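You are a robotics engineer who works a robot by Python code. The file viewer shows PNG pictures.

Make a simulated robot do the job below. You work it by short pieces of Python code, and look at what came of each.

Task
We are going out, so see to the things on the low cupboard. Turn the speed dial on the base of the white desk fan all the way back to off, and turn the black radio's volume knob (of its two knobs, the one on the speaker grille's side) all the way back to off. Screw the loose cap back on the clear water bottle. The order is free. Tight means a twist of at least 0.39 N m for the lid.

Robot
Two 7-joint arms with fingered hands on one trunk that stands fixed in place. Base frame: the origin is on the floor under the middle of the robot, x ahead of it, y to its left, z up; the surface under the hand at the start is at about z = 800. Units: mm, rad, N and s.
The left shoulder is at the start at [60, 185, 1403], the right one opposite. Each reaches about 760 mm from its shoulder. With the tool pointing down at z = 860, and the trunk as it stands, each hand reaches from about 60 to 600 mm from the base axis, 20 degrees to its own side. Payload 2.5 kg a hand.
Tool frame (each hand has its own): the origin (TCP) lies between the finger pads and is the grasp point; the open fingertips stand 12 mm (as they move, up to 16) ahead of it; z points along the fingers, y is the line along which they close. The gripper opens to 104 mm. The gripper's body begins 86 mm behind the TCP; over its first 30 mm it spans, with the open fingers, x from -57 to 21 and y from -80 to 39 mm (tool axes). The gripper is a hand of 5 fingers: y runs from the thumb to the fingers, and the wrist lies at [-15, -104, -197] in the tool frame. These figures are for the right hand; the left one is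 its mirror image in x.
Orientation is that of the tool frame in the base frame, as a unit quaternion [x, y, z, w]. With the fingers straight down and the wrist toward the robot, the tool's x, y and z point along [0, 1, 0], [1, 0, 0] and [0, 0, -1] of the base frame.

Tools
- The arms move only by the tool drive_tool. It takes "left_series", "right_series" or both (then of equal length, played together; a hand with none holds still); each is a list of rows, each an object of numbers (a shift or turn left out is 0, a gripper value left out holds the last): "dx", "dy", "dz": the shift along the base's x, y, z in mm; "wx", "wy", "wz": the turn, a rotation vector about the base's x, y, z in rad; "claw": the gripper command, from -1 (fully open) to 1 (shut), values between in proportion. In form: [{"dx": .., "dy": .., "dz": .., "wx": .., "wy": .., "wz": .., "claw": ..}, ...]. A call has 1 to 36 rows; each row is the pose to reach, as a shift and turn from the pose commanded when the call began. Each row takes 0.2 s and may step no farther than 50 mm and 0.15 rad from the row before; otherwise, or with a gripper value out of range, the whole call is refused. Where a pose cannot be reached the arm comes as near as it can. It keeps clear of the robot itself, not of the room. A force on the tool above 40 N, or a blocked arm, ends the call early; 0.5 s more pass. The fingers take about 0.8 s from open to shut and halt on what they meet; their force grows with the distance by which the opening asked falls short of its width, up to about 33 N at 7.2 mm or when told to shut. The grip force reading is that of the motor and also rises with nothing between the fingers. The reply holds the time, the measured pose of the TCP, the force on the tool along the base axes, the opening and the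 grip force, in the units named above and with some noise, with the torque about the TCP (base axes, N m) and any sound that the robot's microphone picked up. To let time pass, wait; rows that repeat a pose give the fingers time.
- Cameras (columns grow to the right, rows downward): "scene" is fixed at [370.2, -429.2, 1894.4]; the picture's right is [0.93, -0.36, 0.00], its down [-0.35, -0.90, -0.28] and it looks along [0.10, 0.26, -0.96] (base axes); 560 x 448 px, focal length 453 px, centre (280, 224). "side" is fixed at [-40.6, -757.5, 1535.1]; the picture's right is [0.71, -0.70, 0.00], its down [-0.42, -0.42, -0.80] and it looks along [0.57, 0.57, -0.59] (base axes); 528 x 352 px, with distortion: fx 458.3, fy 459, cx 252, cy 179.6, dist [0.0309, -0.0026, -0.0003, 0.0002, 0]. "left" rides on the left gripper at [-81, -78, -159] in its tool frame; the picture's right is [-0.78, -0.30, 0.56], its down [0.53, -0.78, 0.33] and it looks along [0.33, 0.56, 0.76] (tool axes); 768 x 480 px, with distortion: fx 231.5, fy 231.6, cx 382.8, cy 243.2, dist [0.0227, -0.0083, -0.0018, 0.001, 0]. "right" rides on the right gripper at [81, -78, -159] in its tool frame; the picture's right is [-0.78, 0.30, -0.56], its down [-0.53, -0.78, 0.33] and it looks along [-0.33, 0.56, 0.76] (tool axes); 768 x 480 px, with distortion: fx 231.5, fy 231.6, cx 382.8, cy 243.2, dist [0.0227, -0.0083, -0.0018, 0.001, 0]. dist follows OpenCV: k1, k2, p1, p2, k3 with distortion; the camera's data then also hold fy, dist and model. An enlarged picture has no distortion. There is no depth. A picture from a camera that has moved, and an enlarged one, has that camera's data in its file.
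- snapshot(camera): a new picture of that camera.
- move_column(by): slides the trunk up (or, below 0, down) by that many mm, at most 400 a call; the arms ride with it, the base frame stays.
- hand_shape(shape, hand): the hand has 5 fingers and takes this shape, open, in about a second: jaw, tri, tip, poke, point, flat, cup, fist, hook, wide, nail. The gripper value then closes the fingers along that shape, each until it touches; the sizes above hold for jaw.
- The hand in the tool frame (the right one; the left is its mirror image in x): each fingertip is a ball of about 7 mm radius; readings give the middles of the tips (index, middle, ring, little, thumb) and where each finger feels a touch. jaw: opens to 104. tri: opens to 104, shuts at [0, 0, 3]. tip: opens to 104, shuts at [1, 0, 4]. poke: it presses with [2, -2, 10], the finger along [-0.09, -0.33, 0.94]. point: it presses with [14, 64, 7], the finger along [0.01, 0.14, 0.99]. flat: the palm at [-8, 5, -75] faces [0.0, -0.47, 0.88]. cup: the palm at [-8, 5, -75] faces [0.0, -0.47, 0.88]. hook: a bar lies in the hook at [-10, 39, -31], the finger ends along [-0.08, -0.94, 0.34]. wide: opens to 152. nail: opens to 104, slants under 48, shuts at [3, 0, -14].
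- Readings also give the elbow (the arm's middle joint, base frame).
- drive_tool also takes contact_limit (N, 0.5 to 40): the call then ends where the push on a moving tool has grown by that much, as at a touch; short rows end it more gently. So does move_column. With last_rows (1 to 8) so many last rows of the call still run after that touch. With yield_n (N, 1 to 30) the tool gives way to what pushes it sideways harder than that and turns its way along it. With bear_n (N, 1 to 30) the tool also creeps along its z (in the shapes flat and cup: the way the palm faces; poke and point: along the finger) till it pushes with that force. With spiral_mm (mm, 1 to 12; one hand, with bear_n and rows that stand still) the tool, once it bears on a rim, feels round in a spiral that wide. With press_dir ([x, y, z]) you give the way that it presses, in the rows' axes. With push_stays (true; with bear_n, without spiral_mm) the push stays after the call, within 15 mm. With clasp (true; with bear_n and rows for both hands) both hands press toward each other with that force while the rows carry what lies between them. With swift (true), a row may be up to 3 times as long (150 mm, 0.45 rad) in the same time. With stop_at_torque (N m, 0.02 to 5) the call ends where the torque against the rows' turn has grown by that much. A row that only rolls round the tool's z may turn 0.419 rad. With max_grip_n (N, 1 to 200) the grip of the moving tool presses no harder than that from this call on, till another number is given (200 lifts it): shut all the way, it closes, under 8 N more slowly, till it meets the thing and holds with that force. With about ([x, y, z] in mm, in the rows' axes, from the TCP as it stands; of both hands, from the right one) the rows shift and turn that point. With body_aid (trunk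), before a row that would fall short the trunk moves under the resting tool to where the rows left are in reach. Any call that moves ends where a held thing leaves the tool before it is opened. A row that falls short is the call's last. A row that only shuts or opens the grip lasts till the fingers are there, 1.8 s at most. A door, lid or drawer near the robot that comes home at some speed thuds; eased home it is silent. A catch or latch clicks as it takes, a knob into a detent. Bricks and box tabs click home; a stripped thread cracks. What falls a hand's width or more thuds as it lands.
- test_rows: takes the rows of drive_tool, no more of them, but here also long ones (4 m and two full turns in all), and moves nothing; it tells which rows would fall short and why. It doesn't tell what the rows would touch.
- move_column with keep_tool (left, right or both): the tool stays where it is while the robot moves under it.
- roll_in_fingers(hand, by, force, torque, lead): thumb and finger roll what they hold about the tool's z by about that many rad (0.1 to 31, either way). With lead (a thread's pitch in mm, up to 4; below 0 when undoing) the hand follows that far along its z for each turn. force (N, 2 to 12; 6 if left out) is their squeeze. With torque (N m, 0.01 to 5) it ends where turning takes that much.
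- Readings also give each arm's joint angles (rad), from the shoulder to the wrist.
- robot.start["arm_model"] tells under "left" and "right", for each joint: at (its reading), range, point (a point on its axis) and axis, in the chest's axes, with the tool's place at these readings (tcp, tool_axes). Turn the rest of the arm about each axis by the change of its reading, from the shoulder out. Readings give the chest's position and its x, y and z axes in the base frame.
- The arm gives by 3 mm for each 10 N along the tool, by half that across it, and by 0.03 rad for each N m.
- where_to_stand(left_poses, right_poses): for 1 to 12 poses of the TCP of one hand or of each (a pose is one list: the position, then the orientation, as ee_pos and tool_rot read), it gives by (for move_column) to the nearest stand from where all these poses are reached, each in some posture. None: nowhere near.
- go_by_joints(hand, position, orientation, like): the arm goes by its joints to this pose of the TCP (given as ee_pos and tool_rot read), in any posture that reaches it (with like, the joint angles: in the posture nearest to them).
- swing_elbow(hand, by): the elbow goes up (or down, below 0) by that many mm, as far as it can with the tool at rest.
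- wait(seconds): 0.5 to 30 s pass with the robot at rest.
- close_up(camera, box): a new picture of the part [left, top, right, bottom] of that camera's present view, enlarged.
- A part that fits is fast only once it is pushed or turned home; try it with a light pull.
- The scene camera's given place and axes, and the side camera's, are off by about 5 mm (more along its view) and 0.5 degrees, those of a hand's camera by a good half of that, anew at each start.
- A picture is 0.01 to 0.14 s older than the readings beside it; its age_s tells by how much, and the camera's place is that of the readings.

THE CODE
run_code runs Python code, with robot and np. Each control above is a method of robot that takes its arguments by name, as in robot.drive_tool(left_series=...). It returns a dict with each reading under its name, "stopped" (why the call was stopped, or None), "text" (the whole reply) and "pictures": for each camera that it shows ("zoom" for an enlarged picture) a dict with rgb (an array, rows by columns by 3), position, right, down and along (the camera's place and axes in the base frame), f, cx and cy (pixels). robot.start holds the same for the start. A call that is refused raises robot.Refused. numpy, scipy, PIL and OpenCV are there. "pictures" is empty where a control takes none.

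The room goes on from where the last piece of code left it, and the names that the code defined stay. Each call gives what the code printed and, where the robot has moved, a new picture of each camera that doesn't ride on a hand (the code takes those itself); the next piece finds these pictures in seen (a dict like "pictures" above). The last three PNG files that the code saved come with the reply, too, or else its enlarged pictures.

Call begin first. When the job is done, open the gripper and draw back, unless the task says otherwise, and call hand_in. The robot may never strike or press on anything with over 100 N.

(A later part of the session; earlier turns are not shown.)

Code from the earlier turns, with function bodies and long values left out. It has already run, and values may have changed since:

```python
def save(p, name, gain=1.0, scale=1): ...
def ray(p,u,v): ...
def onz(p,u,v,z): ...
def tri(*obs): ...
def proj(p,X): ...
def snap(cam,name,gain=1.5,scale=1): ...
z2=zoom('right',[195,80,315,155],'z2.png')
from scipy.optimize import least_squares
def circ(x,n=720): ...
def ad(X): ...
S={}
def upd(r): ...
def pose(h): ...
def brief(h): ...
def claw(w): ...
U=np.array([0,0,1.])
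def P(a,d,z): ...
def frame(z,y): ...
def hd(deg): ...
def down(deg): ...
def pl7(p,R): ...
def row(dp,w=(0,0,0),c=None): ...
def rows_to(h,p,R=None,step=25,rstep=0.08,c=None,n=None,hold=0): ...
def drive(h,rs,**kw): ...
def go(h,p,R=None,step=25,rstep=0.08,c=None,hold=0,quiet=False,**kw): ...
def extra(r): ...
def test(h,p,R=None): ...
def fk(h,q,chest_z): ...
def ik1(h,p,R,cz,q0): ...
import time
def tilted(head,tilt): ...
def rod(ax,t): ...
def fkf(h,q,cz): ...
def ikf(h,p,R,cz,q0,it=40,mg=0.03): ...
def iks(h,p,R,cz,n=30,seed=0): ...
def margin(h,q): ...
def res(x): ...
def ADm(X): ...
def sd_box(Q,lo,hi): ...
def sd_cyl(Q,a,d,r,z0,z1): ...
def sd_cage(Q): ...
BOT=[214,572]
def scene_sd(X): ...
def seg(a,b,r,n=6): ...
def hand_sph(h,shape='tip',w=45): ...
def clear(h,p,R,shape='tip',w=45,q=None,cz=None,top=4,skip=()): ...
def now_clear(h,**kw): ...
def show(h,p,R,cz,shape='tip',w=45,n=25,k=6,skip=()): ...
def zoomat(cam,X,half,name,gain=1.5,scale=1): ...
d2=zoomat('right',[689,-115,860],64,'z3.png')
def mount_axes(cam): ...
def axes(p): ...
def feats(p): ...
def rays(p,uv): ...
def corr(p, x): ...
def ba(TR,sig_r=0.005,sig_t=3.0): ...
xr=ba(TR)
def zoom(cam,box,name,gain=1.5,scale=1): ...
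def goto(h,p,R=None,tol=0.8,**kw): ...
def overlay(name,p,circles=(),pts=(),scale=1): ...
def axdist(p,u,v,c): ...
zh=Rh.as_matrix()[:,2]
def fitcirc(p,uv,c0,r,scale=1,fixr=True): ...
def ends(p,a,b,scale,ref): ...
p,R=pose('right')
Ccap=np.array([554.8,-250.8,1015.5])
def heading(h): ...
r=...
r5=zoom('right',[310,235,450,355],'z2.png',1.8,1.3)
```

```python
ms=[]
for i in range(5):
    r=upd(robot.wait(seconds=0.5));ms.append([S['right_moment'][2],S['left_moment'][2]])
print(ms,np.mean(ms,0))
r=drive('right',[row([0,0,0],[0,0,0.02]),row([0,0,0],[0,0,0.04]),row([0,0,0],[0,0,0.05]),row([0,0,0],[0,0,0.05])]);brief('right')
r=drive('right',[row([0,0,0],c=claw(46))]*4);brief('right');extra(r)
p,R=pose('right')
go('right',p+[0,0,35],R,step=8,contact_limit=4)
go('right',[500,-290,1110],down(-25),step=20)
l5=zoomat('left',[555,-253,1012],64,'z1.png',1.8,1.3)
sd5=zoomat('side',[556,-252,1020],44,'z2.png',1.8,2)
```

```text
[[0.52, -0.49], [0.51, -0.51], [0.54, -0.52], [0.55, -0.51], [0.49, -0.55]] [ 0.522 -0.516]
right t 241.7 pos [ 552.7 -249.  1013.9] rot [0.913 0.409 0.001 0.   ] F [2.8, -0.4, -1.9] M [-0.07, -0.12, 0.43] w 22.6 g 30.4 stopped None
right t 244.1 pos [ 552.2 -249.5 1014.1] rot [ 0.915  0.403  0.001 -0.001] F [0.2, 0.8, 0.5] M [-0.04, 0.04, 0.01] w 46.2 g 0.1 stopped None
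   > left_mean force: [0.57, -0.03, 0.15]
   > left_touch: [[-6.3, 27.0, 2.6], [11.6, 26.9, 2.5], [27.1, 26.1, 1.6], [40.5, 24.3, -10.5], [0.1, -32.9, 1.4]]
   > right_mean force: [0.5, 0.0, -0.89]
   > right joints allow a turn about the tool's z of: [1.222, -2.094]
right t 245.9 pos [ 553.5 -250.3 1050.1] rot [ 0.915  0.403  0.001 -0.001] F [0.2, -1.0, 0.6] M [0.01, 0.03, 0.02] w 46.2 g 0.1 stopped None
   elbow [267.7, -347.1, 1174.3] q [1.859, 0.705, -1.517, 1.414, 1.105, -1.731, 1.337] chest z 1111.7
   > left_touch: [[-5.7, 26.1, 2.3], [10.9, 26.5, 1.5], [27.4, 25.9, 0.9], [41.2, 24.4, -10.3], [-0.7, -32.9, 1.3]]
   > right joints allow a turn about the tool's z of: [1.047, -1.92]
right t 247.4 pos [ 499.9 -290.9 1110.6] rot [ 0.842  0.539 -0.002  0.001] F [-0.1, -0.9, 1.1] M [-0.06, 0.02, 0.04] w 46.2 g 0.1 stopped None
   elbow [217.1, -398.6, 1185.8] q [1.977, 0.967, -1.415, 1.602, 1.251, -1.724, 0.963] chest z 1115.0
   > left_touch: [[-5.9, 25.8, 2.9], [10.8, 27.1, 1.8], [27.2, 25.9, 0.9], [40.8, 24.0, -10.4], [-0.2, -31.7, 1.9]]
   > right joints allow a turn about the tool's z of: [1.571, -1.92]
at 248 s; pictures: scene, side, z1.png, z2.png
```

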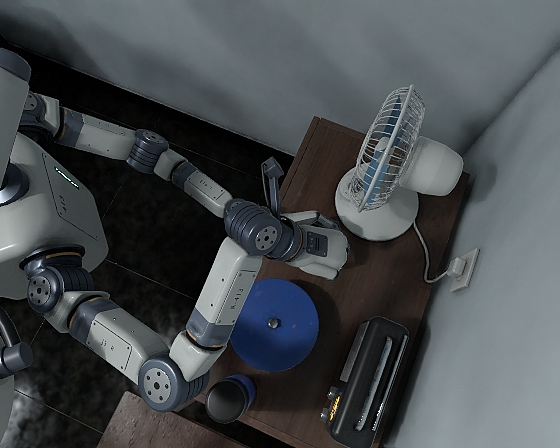

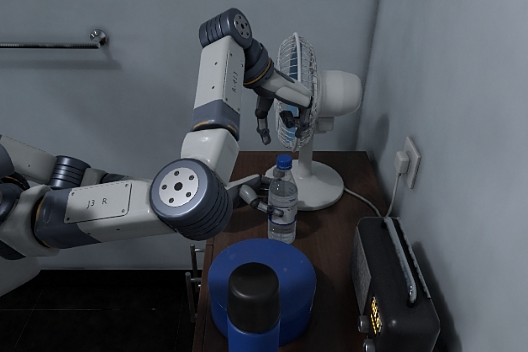

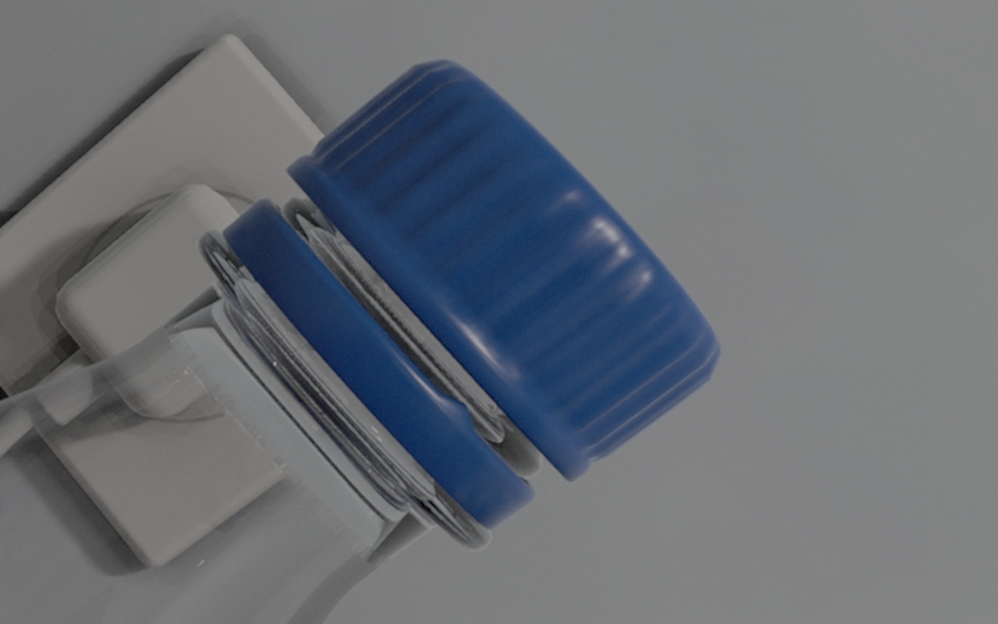

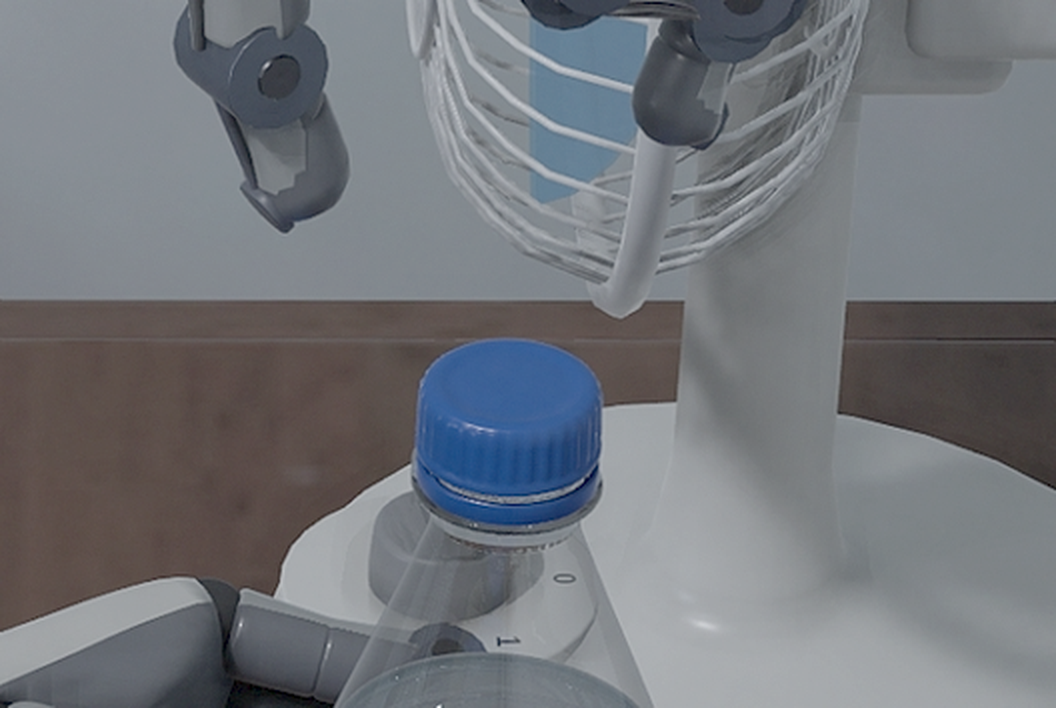

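```python
r=drive('left',[row([0,0,0],c=1)]*2,max_grip_n=6)
r=drive('left',[row([0,0,0],c=claw(w)) for w in (62,68,76,90,104,104)]);brief('left');extra(r)
p,R=pose('left')
go('left',p-zh*70,R,step=10,contact_limit=3)
go('left',p-zh*170+[0,0,10],R,step=20)
l6=snap('left','z1.png')
d3=zoomat('left',[689,-115,860],64,'z2.png')
```

```text
left t 257.8 pos [ 558.9 -253.4  899.4] rot [ 0.44   0.626 -0.372  0.526] F [-1.1, 0.0, -0.9] M [0.02, -0.01, 0.0] w 95.9 g 0.1 stopped None
   > left_mean force: [0.13, -0.03, 0.07]
   > right_mean force: [0.09, 0.0, 0.01]
   > left joints allow a turn about the tool's z of: [0.175, -1.396]
left t 261.0 pos [ 535.8 -188.5  912.4] rot [ 0.44   0.626 -0.372  0.526] F [0.2, 0.0, -0.1] M [0.0, -0.01, 0.0] w 95.9 g 0.1 stopped None
   elbow [255.0, 191.8, 921.8] q [0.766, 0.103, -1.21, 1.447, -0.459, -0.62, 2.688] chest z 1114.5
   > left joints allow a turn about the tool's z of: [0.349, -2.618]
left t 262.6 pos [501.4 -95.8 938.8] rot [ 0.441  0.626 -0.37   0.526] F [0.8, -0.1, -0.1] M [-0.02, 0.02, 0.01] w 95.9 g 0.1 stopped None
   elbow [221.3, 288.4, 921.5] q [0.675, 0.454, -1.121, 1.892, -0.286, -0.681, 2.548] chest z 1113.4
   > left joints allow a turn about the tool's z of: [0.524, -2.443]
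at 263 s; pictures: scene, side, z1.png, z2.png
```

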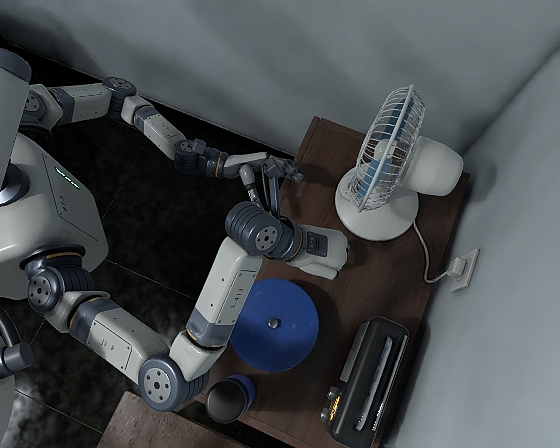

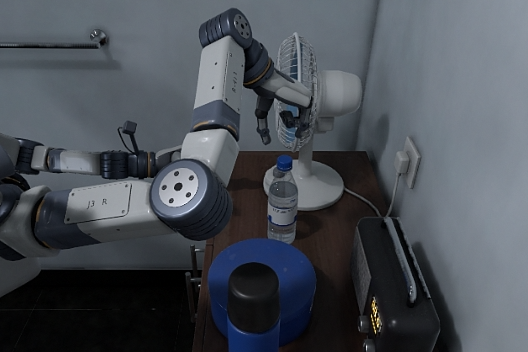

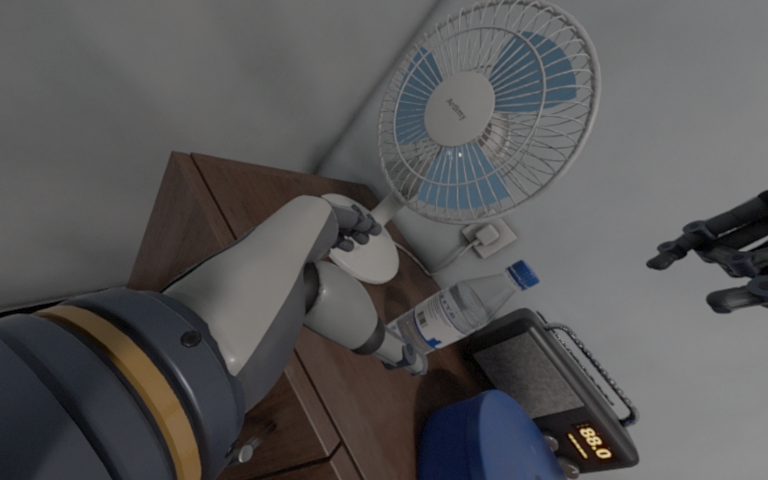

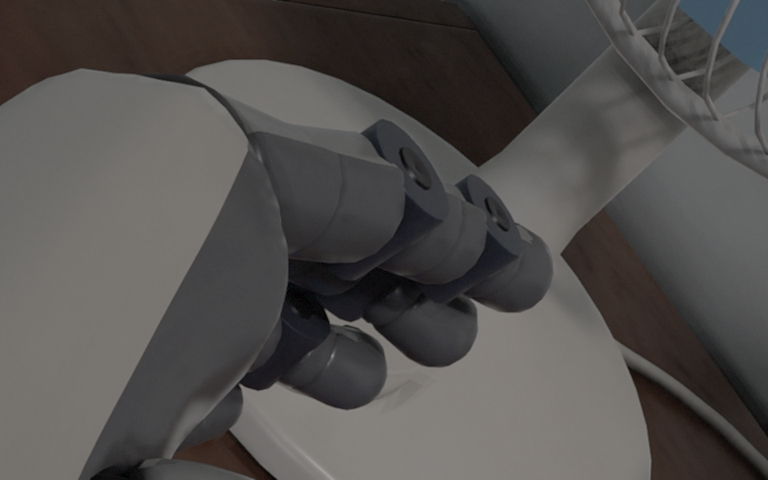

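```python
d2c=corr(d2,xr);z2c=corr(z2,xr)
def fitz(obs,z=None,x0=(692,-115,839,30)):
    def f(x): 
        zz=x[2] if z is None else z
        return [np.linalg.norm(onz(p,u,v,zz)[:2]-x[:2])-x[3] for p,u,v in obs]+[1e-3*(x[2]-x0[2])]
    s=least_squares(f,x0);return s.x,np.round(s.fun,1)
print('platform',fitz([(d2c,*uv) for uv in [(55,255),(75,195),(130,153),(485,245),(545,320),(563,390),(550,450),(62,350)]]+[(z2c,*uv) for uv in [(194,255),(210,213),(435,330),(410,365),(345,377),(240,342),(415,265)]]))
print('knob base',fitz([(d2c,*uv) for uv in [(213,300),(240,347),(300,385),(365,398),(420,385)]]+[(z2c,*uv) for uv in [(266,275),(290,308),(335,324),(368,314)]],z=839.5,x0=(692,-115,839,16)))
e1=tri((z2c,309,191),(d2c,238,142));e2=tri((z2c,349,265),(d2c,459,243));print(e1,e2)
print('bar-body joint',tri((z2c,337,289),(d2c,436,305)),tri((z2c,294,214),(d2c,224,218)))
c=(e1[0]+e2[0])/2;print(c)
for n,uv in {'0':(407,294),'1':(382,347),'2':(290,337)}.items():
    X=onz(z2c,*uv,839);print(n,X,np.degrees(np.arctan2(X[1]-c[1],X[0]-c[0])),np.linalg.norm((X-c)[:2]))
v=e2[0]-e1[0];print(np.degrees(np.arctan2(v[1],v[0])),np.linalg.norm(v))
```

```text
platform (array([ 691.819, -113.854,  836.773,   35.392]), array([-0.9, -0.2,  0.3, -0.6, -0.1,  0.1,  0.7,  0.9, -1.2, -0.1,  0. , -0.6, -1. ,  1.5,  1.3, -0. ]))
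knob base (array([ 692.096, -114.376,  839.   ,   15.846]), array([ 0.1,  0.2, -0.1, -0.2,  0.1, -0.2,  0.3,  0. , -0.1,  0. ]))
(array([ 700.007, -103.256,  865.259]), [1.0, 1.0]) (array([ 683.596, -126.472,  865.619]), [0.2, 0.2])
bar-body joint (array([ 682.65 , -124.443,  853.212]), [0.0, 0.0]) (array([ 697.537, -100.757,  853.959]), [0.4, 0.4])
[ 691.802 -114.864  865.439]
0 [ 711.206 -132.777  839.   ] -42.71152636563079 26.408401526174845
1 [ 685.675 -139.848  839.   ] -103.77830667040168 25.723862600976226
2 [ 666.539 -120.716  839.   ] -166.95836184615732 25.931701808195225
-125.25561176484689 28.433193918517276
at 263 s; pictures: none, as the robot has not moved
```

```python
BOT[:]=list(ad([552.5,-249,0])[:2])
DC=np.array([692,-114.4,849.0])
_ssd=scene_sd
def scene_sd(X):
    o=_ssd(X);Q=ADm(X)
    o['fanbase']=np.minimum(sd_cyl(Q,403,635,102,800,818),sd_cyl(Q,403,635,75,800,830))
    o['dialp']=sd_cyl(Q,408.4,570.2,36,800,838)
    return o
def dial_frame(h,head,tilt,flip=False):
    z=hd(head)*np.cos(np.radians(tilt))-U*np.sin(np.radians(tilt))
    sg=(1 if h=='left' else -1)*(-1 if flip else 1)
    return frame(z,hd(head+90*sg))
t0=time.time()
for h,flip,heads in (('left',False,range(-90,1,10)),('right',False,range(-40,61,10)),('right',True,range(-90,11,10))):
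  for tilt in (25,35,45):
    out=[]
    for head in heads:
        R=dial_frame(h,head,tilt,flip);p=DC-R.as_matrix()[:,2]*3.5
        cl=clear(h,p,R,'tip',40,top=1,skip=('dialp',))[0]
        okz=[]
        for cz in (1110,1000):
            wr=p+R.apply([15 if h=='left' else -15,-104,-197]);sh=np.array([60,185 if h=='left' else -185,cz])
            okz.append(int(np.linalg.norm(wr-sh)))
        out.append(f"{head}:{cl[0]}{cl[1][:3]}/{okz[0]},{okz[1]}")
    print(h,flip,tilt,' '.join(out))
print(time.time()-t0)
```

```text
left False 25 -90:-1fan/572,545 -80:2fan/548,520 -70:5fan/530,502 -60:7fan/521,492 -50:9fan/521,491 -40:9fan/529,500 -30:9fan/545,517 -20:7fan/568,541 -10:5fan/596,571 0:-22bot/629,605
left False 35 -90:8fan/565,545 -80:10fan/544,523 -70:10fan/529,507 -60:10fan/522,500 -50:10fan/523,501 -40:10fan/533,511 -30:10fan/549,528 -20:9cag/572,552 -10:-6cag/600,580 0:-32bot/631,613
left False 45 -90:10fan/563,548 -80:10fan/545,530 -70:10fan/534,519 -60:10fan/530,515 -50:10fan/534,518 -40:10fan/544,529 -30:-6cag/561,547 -20:-23cag/584,569 -10:-40cag/610,597 0:-51cag/640,627
right False 25 -40:7fan/646,622 -30:5fan/610,585 -20:2fan/575,549 -10:-1fan/542,514 0:-4fan/513,483 10:-4fan/489,458 20:-4fan/472,439 30:-7fan/463,429 40:-14fan/462,429 50:-16fan/471,438 60:-38bot/488,456
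right False 35 -40:10fan/643,625 -30:10fan/609,590 -20:10fan/576,556 -10:9fan/544,523 0:6fan/516,493 10:5fan/492,468 20:5fan/474,450 30:-1fan/464,439 40:-5fan/462,437 50:-7fan/468,443 60:-31bot/482,458
right False 45 -40:10fan/646,633 -30:10fan/614,601 -20:10fan/583,569 -10:10fan/553,538 0:10fan/526,510 10:10fan/503,486 20:10fan/485,468 30:9fan/474,456 40:5fan/469,451 50:4fan/473,455 60:-17bot/483,466
right True 25 -90:10fan/604,584 -80:10fan/571,550 -70:10fan/539,517 -60:10fan/511,488 -50:10fan/488,463 -40:10fan/472,446 -30:10fan/463,436 -20:10fan/462,436 -10:4bot/470,444 0:-30bot/485,460 10:-60bot/508,484
right True 35 -90:10fan/589,574 -80:10fan/559,543 -70:10fan/531,514 -60:10fan/506,489 -50:10fan/487,469 -40:10fan/474,455 -30:10fan/468,449 -20:10fan/470,451 -10:-8bot/479,461 0:-31bot/495,478 10:-53bot/517,500
right True 45 -90:-4cag/575,565 -80:-1cag/549,538 -70:3cag/525,514 -60:7cag/506,494 -50:10cag/491,479 -40:10fan/483,470 -30:10fan/481,468 -20:5cag/485,473 -10:-5bot/496,484 0:-28bot/513,501 10:-30bot/534,523
0.17640900611877441
at 263 s; pictures: none, as the robot has not moved
```

```python
go('right',[430,-220,1250],down(-15),step=25)
print(now_clear('right'))
go('left',[520,-20,960],dial_frame('left',-65,30),step=20)
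r=upd(robot.hand_shape(shape='tip',hand='left'));print(S['left_fingertips'])
r=drive('left',[row([0,0,0],c=claw(50))]*3);brief('left');print(S['left_fingertips'])
for cz in (1050,1000,960):
    q=np.array(S['left_joint angles'])
    for head in (-80,-75,-70,-60,-50,-40,-30,-25):
        R=dial_frame('left',head,33);p=DC-R.as_matrix()[:,2]*3.5
        q2,ok=ikf('left',p,R,cz,q,it=80)
        if ok: q=q2
        print(cz,head,ok,np.round(q2,2),clear('left',p,R,'tip',40,q2,cz,top=3,skip=('dialp',)))
```

```text
right t 266.9 pos [ 429.9 -218.6 1251.1] rot [0.795 0.607 0.001 0.   ] F [-0.5, 0.0, -0.3] M [-0.01, -0.02, 0.02] w 46.2 g 0.1 stopped None
   elbow [195.9, -354.1, 1277.3] q [2.452, 0.747, -1.539, 1.426, 1.6, -1.895, 0.881] chest z 1113.0
   > right joints allow a turn about the tool's z of: [1.222, -1.571]
[(170, 'flask', 'upper'), (174, 'cage', '[0, 30, 3]'), (237, 'bottle', '[0, 30, 3]'), (288, 'tin', 'upper')]
left t 268.4 pos [520.3 -18.8 960.8] rot [ 0.467  0.729 -0.267  0.423] F [0.8, -1.7, -0.2] M [0.01, -0.04, 0.02] w 95.9 g 0.2 stopped None
   elbow [251.8, 337.1, 1006.9] q [1.025, 0.67, -1.211, 2.046, 0.255, -1.016, 2.274] chest z 1115.3
   > left joints allow a turn about the tool's z of: [6.109, -1.92]
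[[0.1, 57.9, 2.8], [9.0, -3.3, -46.0], [25.2, -7.8, -51.0], [36.9, -9.9, -54.3], [0.0, -59.6, 2.2]]
left t 270.8 pos [520.3 -19.2 961.1] rot [ 0.467  0.728 -0.267  0.424] F [0.1, -0.2, -0.7] M [-0.02, 0.02, 0.01] w 49.9 g 0.0 stopped None
[[0.7, 30.4, 3.9], [9.3, -2.4, -47.2], [24.8, -6.6, -54.5], [36.8, -7.8, -61.1], [-0.1, -34.0, 2.9]]
1050 -80 True [ 1.34 -0.1  -1.46  0.36  1.92 -0.34  0.58] [(9, 'fanbase', '[46, 10, -35]'), (21, 'table', '[46, 10, -35]'), (45, 'neck', '[0, 27, 3]')]
1050 -75 True [ 1.45 -0.04 -1.88  0.56  1.65 -0.18  1.32] [(10, 'fanbase', '[0, 27, 3]'), (21, 'table', '[46, 10, -35]'), (48, 'neck', '[0, 27, 3]')]
1050 -70 True [ 1.53 -0.05 -2.1   0.68  0.96 -0.19  2.28] [(10, 'fanbase', '[0, 27, 3]'), (21, 'table', '[46, 10, -35]'), (50, 'neck', '[0, 27, 3]')]
1050 -60 True [ 1.46 -0.04 -1.87  0.78  0.57 -0.5   2.52] [(10, 'fanbase', '[0, 27, 3]'), (21, 'table', '[46, 10, -35]'), (55, 'neck', '[0, 27, 3]')]
1050 -50 True [ 1.44 -0.11 -1.83  0.77  0.48 -0.72  2.65] [(10, 'fanbase', '[0, -27, 3]'), (21, 'table', '[46, 10, -35]'), (59, 'neck', '[0, 27, 3]')]
1050 -40 True [ 1.42 -0.24 -1.82  0.64  0.47 -0.88  2.72] [(10, 'fanbase', '[0, -27, 3]'), (21, 'table', '[46, 10, -35]'), (48, 'cage', '[-87, -87, -172]')]
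1050 -30 False [ 1.33 -0.37 -1.57  0.46  0.25 -1.03  2.69] [(10, 'fanbase', '[0, -27, 3]'), (21, 'table', '[46, 10, -35]'), (32, 'cage', '[-87, -87, -172]')]
1050 -25 False [ 1.36 -0.37 -1.67  0.49  0.33 -1.11  2.77] [(10, 'fanbase', '[0, -27, 3]'), (21, 'table', '[46, 10, -35]'), (24, 'cage', '[-87, -87, -172]')]
1000 -80 True [ 1.44 -0.01 -1.48  0.55  1.67 -0.4   0.92] [(9, 'fanbase', '[46, 10, -35]'), (21, 'table', '[46, 10, -35]'), (45, 'neck', '[0, 27, 3]')]
1000 -75 True [ 1.52  0.02 -1.73  0.69  1.41 -0.32  1.48] [(10, 'fanbase', '[0, 27, 3]'), (21, 'table', '[46, 10, -35]'), (48, 'neck', '[0, 27, 3]')]
1000 -70 True [ 1.57  0.02 -1.87  0.78  1.06 -0.34  2.  ] [(10, 'fanbase', '[0, 27, 3]'), (21, 'table', '[46, 10, -35]'), (50, 'neck', '[0, 27, 3]')]
1000 -60 True [ 1.58 -0.   -1.86  0.87  0.71 -0.56  2.43] [(10, 'fanbase', '[0, 27, 3]'), (21, 'table', '[46, 10, -35]'), (55, 'neck', '[0, 27, 3]')]
1000 -50 True [ 1.57 -0.08 -1.84  0.86  0.61 -0.78  2.59] [(10, 'fanbase', '[0, -27, 3]'), (21, 'table', '[46, 10, -35]'), (59, 'neck', '[0, 27, 3]')]
1000 -40 True [ 1.55 -0.2  -1.83  0.75  0.6  -0.95  2.68] [(10, 'fanbase', '[0, -27, 3]'), (21, 'table', '[46, 10, -35]'), (48, 'cage', '[-87, -87, -172]')]
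1000 -30 False [ 1.44 -0.37 -1.57  0.49  0.37 -1.09  2.62] [(10, 'fanbase', '[0, -27, 3]'), (21, 'table', '[46, 10, -35]'), (32, 'cage', '[-87, -87, -172]')]
1000 -25 False [ 1.44 -0.37 -1.57  0.52  0.35 -1.18  2.68] [(10, 'fanbase', '[0, -27, 3]'), (21, 'table', '[46, 10, -35]'), (24, 'cage', '[-87, -87, -172]')]
960 -80 True [ 1.49  0.01 -1.4   0.6   1.55 -0.49  1.02] [(9, 'fanbase', '[46, 10, -35]'), (21, 'table', '[46, 10, -35]'), (45, 'neck', '[0, 27, 3]')]
960 -75 True [ 1.54  0.04 -1.57  0.73  1.33 -0.44  1.45] [(10, 'fanbase', '[0, 27, 3]'), (21, 'table', '[46, 10, -35]'), (48, 'neck', '[0, 27, 3]')]
960 -70 True [ 1.58  0.05 -1.67  0.81  1.08 -0.46  1.83] [(10, 'fanbase', '[0, 27, 3]'), (21, 'table', '[46, 10, -35]'), (50, 'neck', '[0, 27, 3]')]
960 -60 True [ 1.61  0.02 -1.72  0.9   0.78 -0.64  2.27] [(10, 'fanbase', '[0, 27, 3]'), (21, 'table', '[46, 10, -35]'), (55, 'neck', '[0, 27, 3]')]
960 -50 True [ 1.61 -0.06 -1.73  0.89  0.66 -0.84  2.47] [(10, 'fanbase', '[0, -27, 3]'), (21, 'table', '[46, 10, -35]'), (59, 'neck', '[0, 27, 3]')]
960 -40 True [ 1.61 -0.18 -1.73  0.78  0.62 -1.    2.58] [(10, 'fanbase', '[0, -27, 3]'), (21, 'table', '[46, 10, -35]'), (48, 'cage', '[-87, -87, -172]')]
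960 -30 True [ 1.59 -0.37 -1.73  0.52  0.62 -1.1   2.61] [(10, 'fanbase', '[0, -27, 3]'), (21, 'table', '[46, 10, -35]'), (32, 'cage', '[-87, -87, -172]')]
960 -25 False [ 1.53 -0.37 -1.57  0.53  0.44 -1.21  2.62] [(10, 'fanbase', '[0, -27, 3]'), (21, 'table', '[46, 10, -35]'), (24, 'cage', '[-87, -87, -172]')]
at 271 s; pictures: scene, side
```

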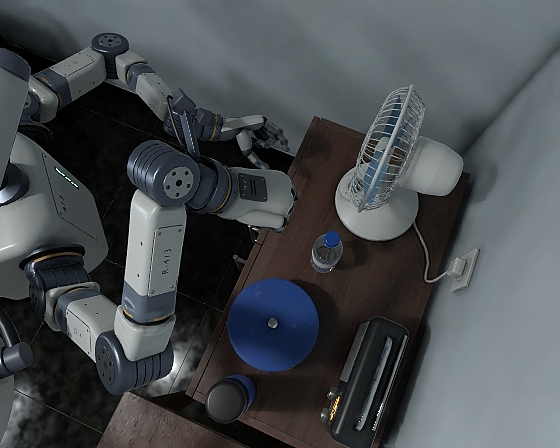

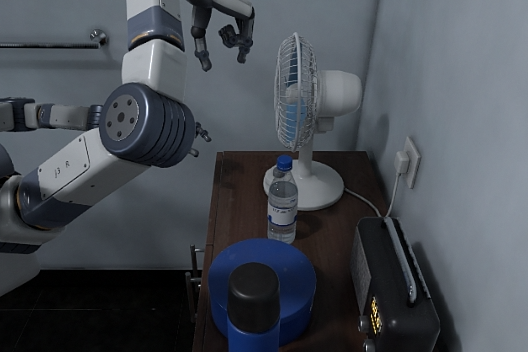

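```python
r=upd(robot.move_column(by=-110,keep_tool='left'));brief('left');print(S['right_elbow'],S['chest position']);extra(r)
print(now_clear('right'))
Rd=dial_frame('left',-68,33);zd=Rd.as_matrix()[:,2];pd0=DC-zd*3.5
test('left',pd0-zd*100,Rd)
go('left',pd0-zd*100,Rd,step=20,hold=1)
print(now_clear('left'))
go('left',pd0-zd*45,Rd,step=10,hold=2,contact_limit=3)
print(now_clear('left'))
d4=zoom('left',[318,230,448,350],'z1.png',1.6,1.3)
overlay('z1.png',d4,[([692,-114.4,853.5],U,16),([692,-114.4,838],U,16),([692,-114.4,838],U,35.4)],[pose('left')[0]],1.3)
d5=zoomat('right',[670,-100,870],80,'z2.png',1.6,1.3)
overlay('z2.png',d5,[([692,-114.4,853.5],U,16),([692,-114.4,838],U,16),([692,-114.4,838],U,35.4)],[pose('left')[0]]+list(pose('left')[0]+pose('left')[1].apply(np.array(S['left_fingertips'])[[0,4]])),1.3)
```

```text
left t 275.2 pos [520.2 -19.1 961.6] rot [ 0.467  0.728 -0.267  0.424] F [0.8, 0.4, -0.7] M [0.02, 0.04, 0.0] w 49.8 g 0.0 stopped None
[193.0, -352.8, 1166.5] [-1.4, 0.6, 1004.3]
[(84, 'flask', 'upper'), (128, 'cage', '[5, 38, -20]'), (137, 'bottle', '[0, 30, 3]'), (207, 'tin', 'upper')]
every row is in reach
left fingertips at the last pose, as now bent (base frame): [[691.0, -25.0, 903.0], [641.0, 6.0, 923.0], [631.0, 19.0, 914.0], [626.0, 29.0, 908.0], [630.0, -49.0, 904.0]]
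left t 277.3 pos [661.7 -34.9 905. ] rot [ 0.492  0.73  -0.266  0.393] F [-0.8, 0.2, -0.5] M [-0.01, -0.05, -0.01] w 49.8 g 0.1 stopped None
   elbow [315.7, 261.6, 952.3] q [1.342, 0.36, -1.185, 1.267, 0.771, -0.766, 1.742] chest z 1003.0
   > left joints allow a turn about the tool's z of: [1.396, -1.047]
[(72, 'cage', '[0, 32, 3]'), (75, 'dialp', '[0, -32, 3]'), (76, 'table', '[46, 10, -35]'), (86, 'fanbase', '[0, 32, 3]')]
left t 280.0 pos [675.2 -75.8 874.5] rot [ 0.492  0.73  -0.266  0.393] F [-0.8, 0.0, -0.8] M [0.05, -0.02, 0.0] w 49.8 g 0.2 stopped None
   elbow [320.2, 219.4, 945.1] q [1.312, 0.195, -1.216, 1.07, 0.689, -0.681, 1.768] chest z 1005.1
   > left_mean force: [0.03, -0.2, -0.68]
   > right_mean force: [-0.32, -0.53, 0.5]
   > left joints allow a turn about the tool's z of: [1.222, -0.873]
[(29, 'dialp', '[0, 32, 3]'), (42, 'fanbase', '[0, 32, 3]'), (45, 'table', '[46, 10, -35]'), (63, 'cage', '[-6, 37, -36]')]
at 281 s; pictures: scene, side, z1.png, z2.png
```

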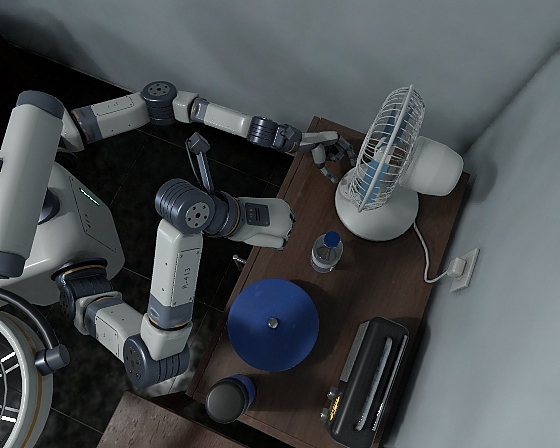

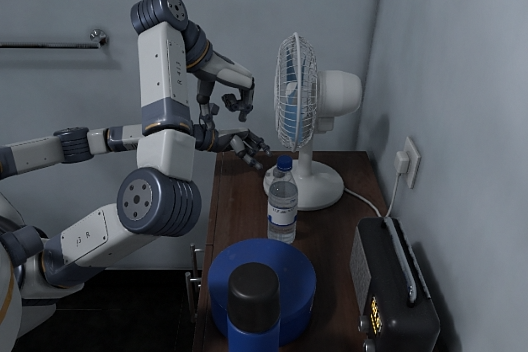

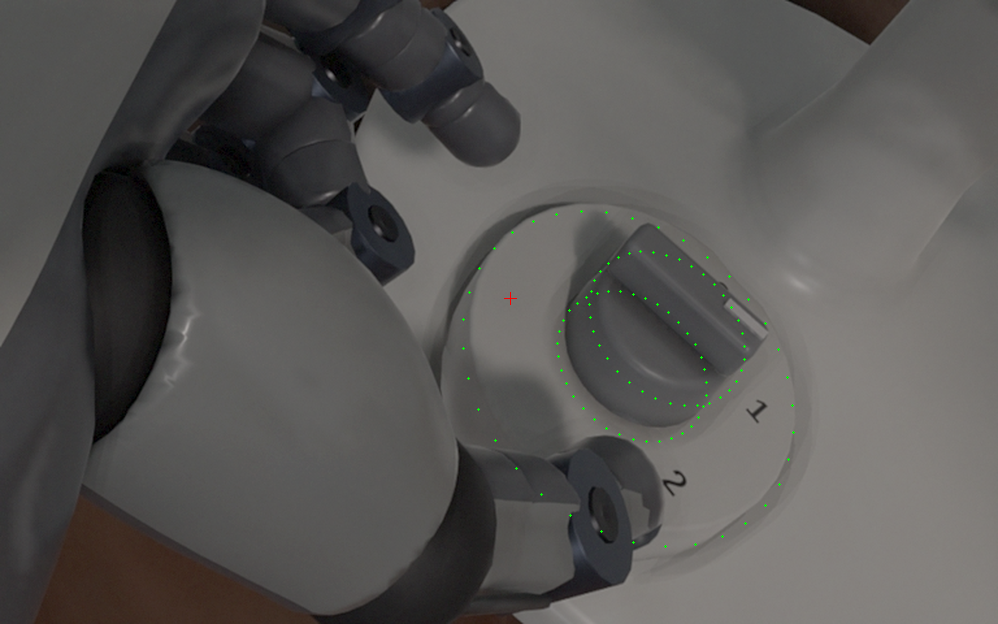

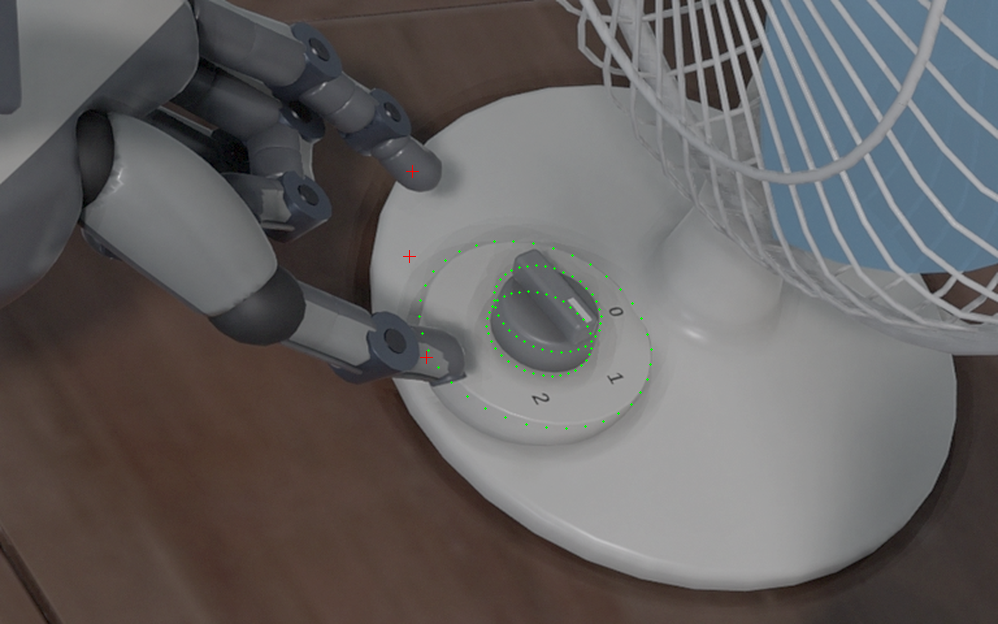

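```python
def dial_pics(tag=True):
    global d4,d5
    d4=zoom('left',[318,230,448,350],'z1.png',1.6,1.3)
    d5=zoomat('right',[685,-110,855],64,'z2.png',1.6,1.3)
    if tag: overlay('z2.png',d5,[([692,-114.4,849],U,16)],[pose('left')[0]]+list(pose('left')[0]+pose('left')[1].apply(np.array(S['left_fingertips'])[[0,4]])),1.3)
go('left',pd0+[0,0,1],Rd,step=5,hold=3,contact_limit=2)
p,R=pose('left');print(p+R.apply(np.array(S['left_fingertips'])[[0,4]]), pd0)
dial_pics()
```

```text
left t 285.3 pos [ 690.8 -111.3  853.2] rot [ 0.492  0.727 -0.269  0.396] F [-0.3, 0.2, -0.1] M [0.0, -0.01, 0.03] w 49.8 g 0.0 stopped None
   elbow [322.5, 168.6, 938.9] q [1.307, 0.014, -1.22, 0.803, 0.675, -0.569, 1.723] chest z 1005.1
   > left_mean force: [0.09, -0.39, -0.01]
   > right_mean force: [-0.08, 0.06, -0.06]
   > left joints allow a turn about the tool's z of: [0.873, -0.524]
[[ 721.904 -102.909  851.215]
 [ 660.541 -125.322  851.973]] [ 690.9   -111.678  850.906]
at 286 s; pictures: scene, side, z1.png, z2.png
```

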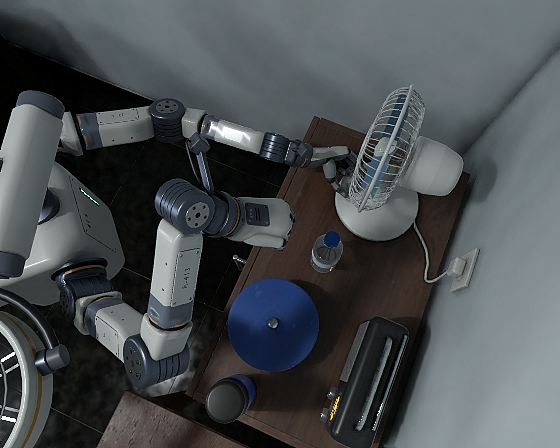

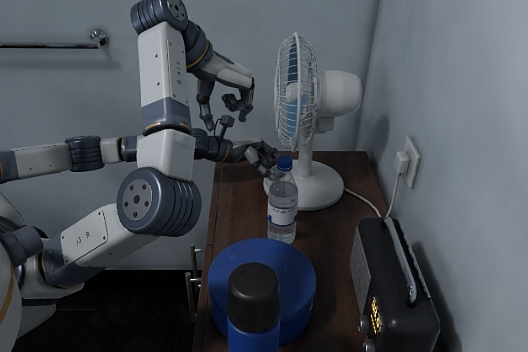

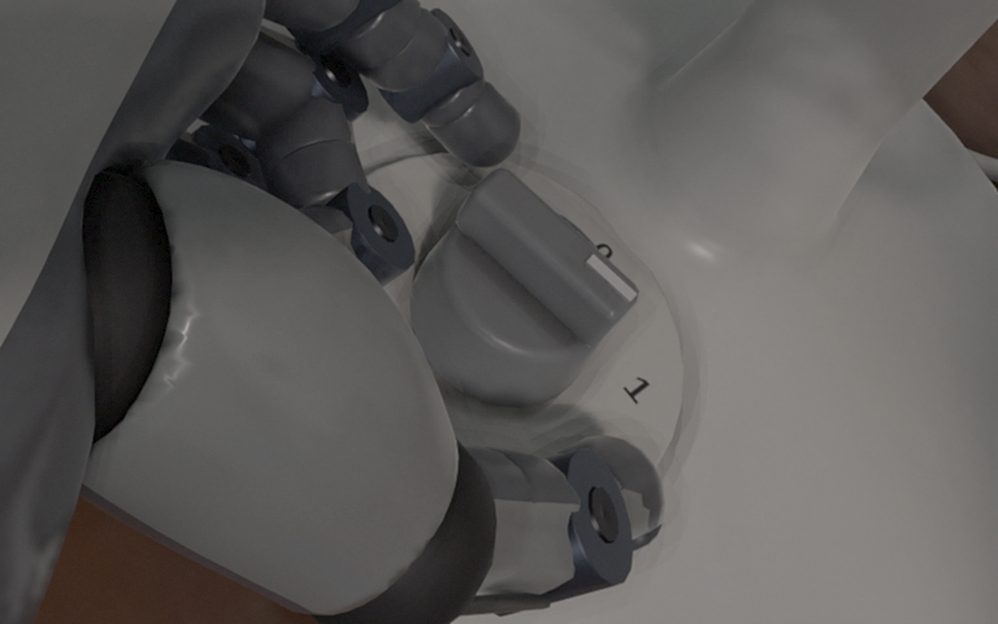

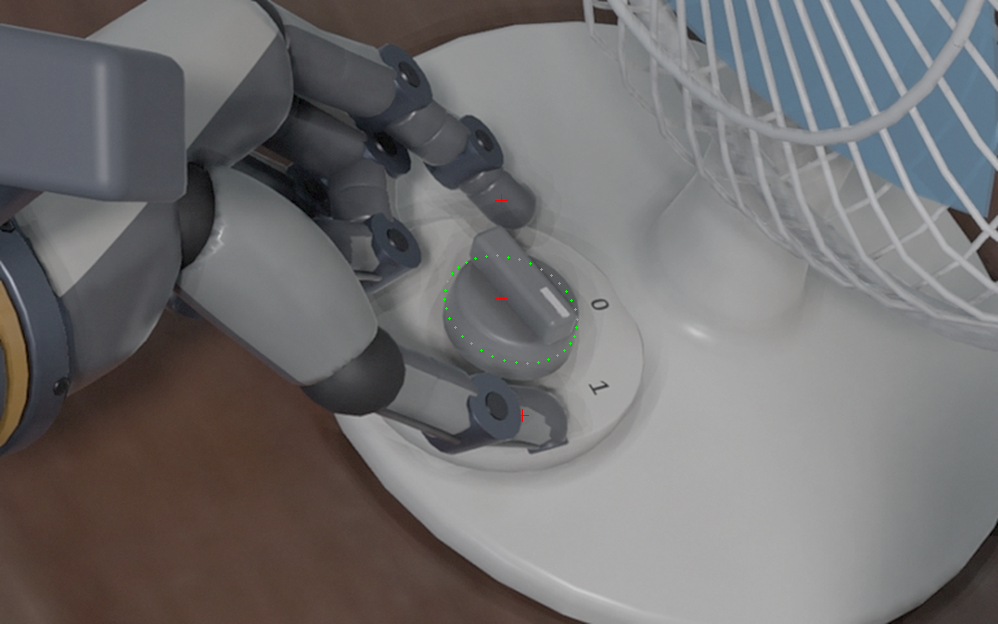

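```python
r=drive('left',[row([0,0,-z]) for z in (1,2,3,3,3)],contact_limit=2);brief('left');extra(r)
r=drive('left',[row([0,0,0],c=1)]*4,max_grip_n=7);brief('left');extra(r)
p,R=pose('left');print(p+R.apply(np.array(S['left_fingertips'])[[0,4]]))
dial_pics()
```

```text
left t 288.9 pos [ 691.  -111.3  850.2] rot [ 0.491  0.728 -0.269  0.396] F [-0.2, 1.0, 0.5] M [-0.02, -0.03, -0.02] w 49.8 g 0.0 stopped None
   > left_mean force: [0.09, -0.21, 0.19]
   > right_mean force: [0.0, -0.07, 0.07]
   > left joints allow a turn about the tool's z of: [0.873, -0.524]
left t 291.1 pos [ 691.4 -111.1  850.1] rot [ 0.491  0.728 -0.268  0.397] F [2.2, 0.7, 0.7] M [0.01, -0.04, 0.03] w 24.3 g 7.0 stopped None
   > left_mean force: [0.85, -0.17, 0.11]
   > left_touch: [[0.2, 16.5, 3.8], -, -, -, [0.0, -15.2, 2.7]]
   > right_mean force: [0.03, 0.04, 0.07]
   > left joints allow a turn about the tool's z of: [0.873, -0.524]
[[ 712.225 -106.322  847.567]
 [ 674.497 -121.321  847.605]]
at 292 s; pictures: scene, side, z1.png, z2.png
```

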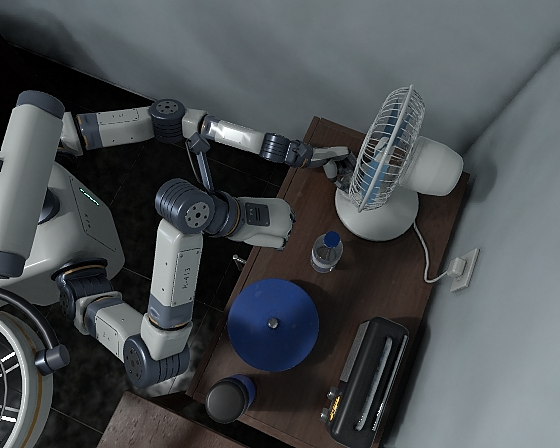

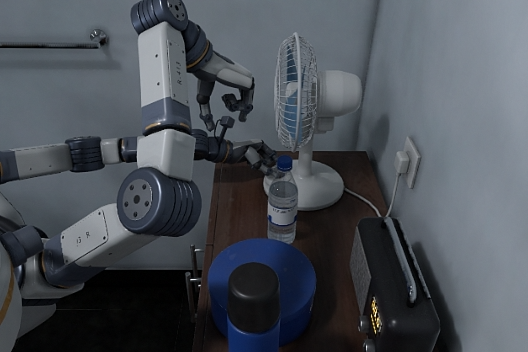

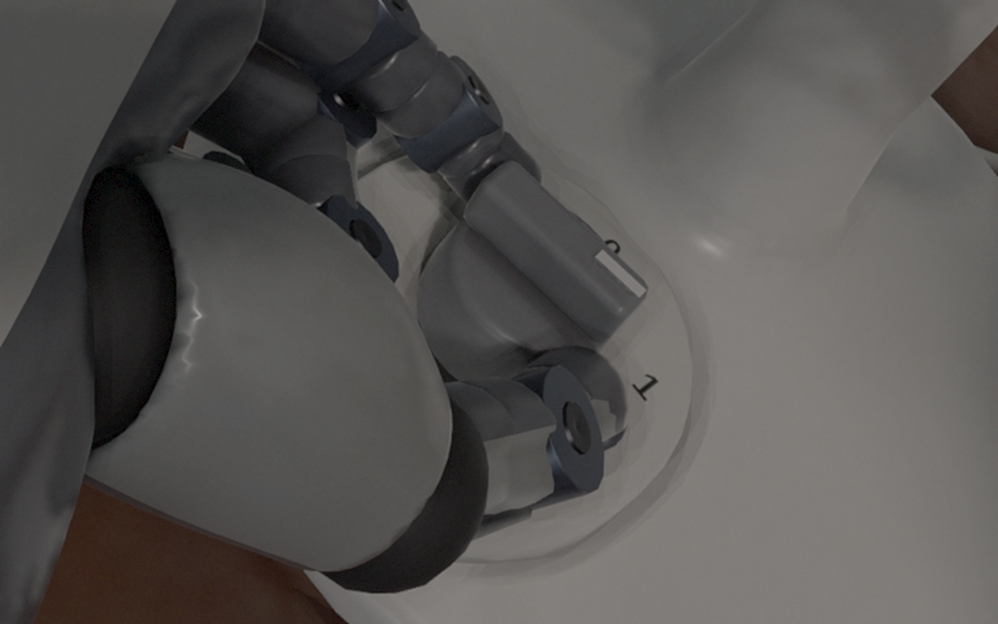

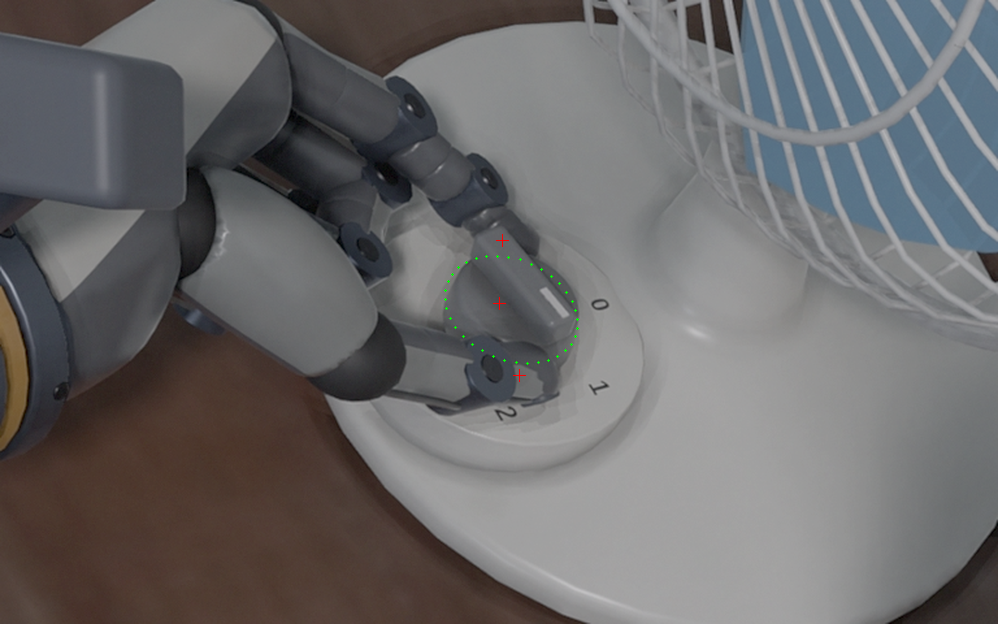

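```python
AX=np.array([692.4,-114.1])
def zhead(h): z=pose(h)[1].as_matrix()[:,2];return np.degrees(np.arctan2(z[1],z[0]))
def sounds(r): return [l for l in r['text'].split('\n') if any(k in l.lower() for k in('sound','hear','click','microph'))]
def dial_turn(ang,nchunk,tq=0.15):
    for i in range(nchunk):
        p,R=pose('left');ab=[float(AX[0]-p[0]),float(AX[1]-p[1]),0.0]
        a_=ang/nchunk;n=max(2,int(np.ceil(abs(a_)/0.025)))
        rs=[row([0,0,0],[0,0,a_*k/n]) for k in range(1,n+1)];rs+=[rs[-1]]*2
        r=drive('left',rs,about=ab,stop_at_torque=tq)
        print(round(zhead('left'),1),S['left_ee_pos'],S.get('left_mean force',S['left_force']),S['left_moment'],S['left_grip_width'],np.round(S['left_joint angles'],2),S['stopped'],sounds(r))
        if r['stopped'] or np.linalg.norm(S['left_force'])>6: break
    return r
drive('left',[row([0,0,0],c=1)]*2,max_grip_n=10)
r=dial_turn(0.55,5);extra(r)
dial_pics(False)
```

```text
-61.5 [691.1, -111.3, 850.0] [2.97, -0.59, -0.08] [0.01, -0.02, 0.0] 24.7 [ 1.28 -0.01 -1.2   0.86  0.43 -0.68  1.96] None []
-55.1 [691.3, -111.4, 850.0] [0.49, 0.03, 0.4] [0.02, 0.0, 0.01] 25.1 [ 1.32 -0.03 -1.3   0.87  0.34 -0.78  2.2 ] None []
-48.8 [690.8, -111.6, 850.0] [3.37, -0.21, 0.34] [-0.01, 0.03, 0.02] 25.2 [ 1.37 -0.08 -1.44  0.85  0.33 -0.87  2.4 ] None ['heard: click']
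-42.6 [690.9, -112.2, 849.8] [3.69, -0.52, 0.21] [-0.01, 0.02, -0.02] 25.2 [ 1.37 -0.14 -1.44  0.79  0.27 -0.97  2.48] None []
-36.4 [690.5, -112.6, 849.9] [3.8, -1.04, 0.9] [-0.05, -0.02, -0.01] 24.7 [ 1.38 -0.25 -1.44  0.67  0.23 -1.05  2.54] None []
   > left_mean force: [3.8, -1.04, 0.9]
   > left_touch: [[0.5, 15.4, 3.9], -, -, -, [0.7, -13.3, 2.9]]
   > right_mean force: [-0.1, 0.03, -0.32]
   > left joints allow a turn about the tool's z of: [1.571, -0.349]
at 302 s; pictures: scene, side, z1.png, z2.png
```

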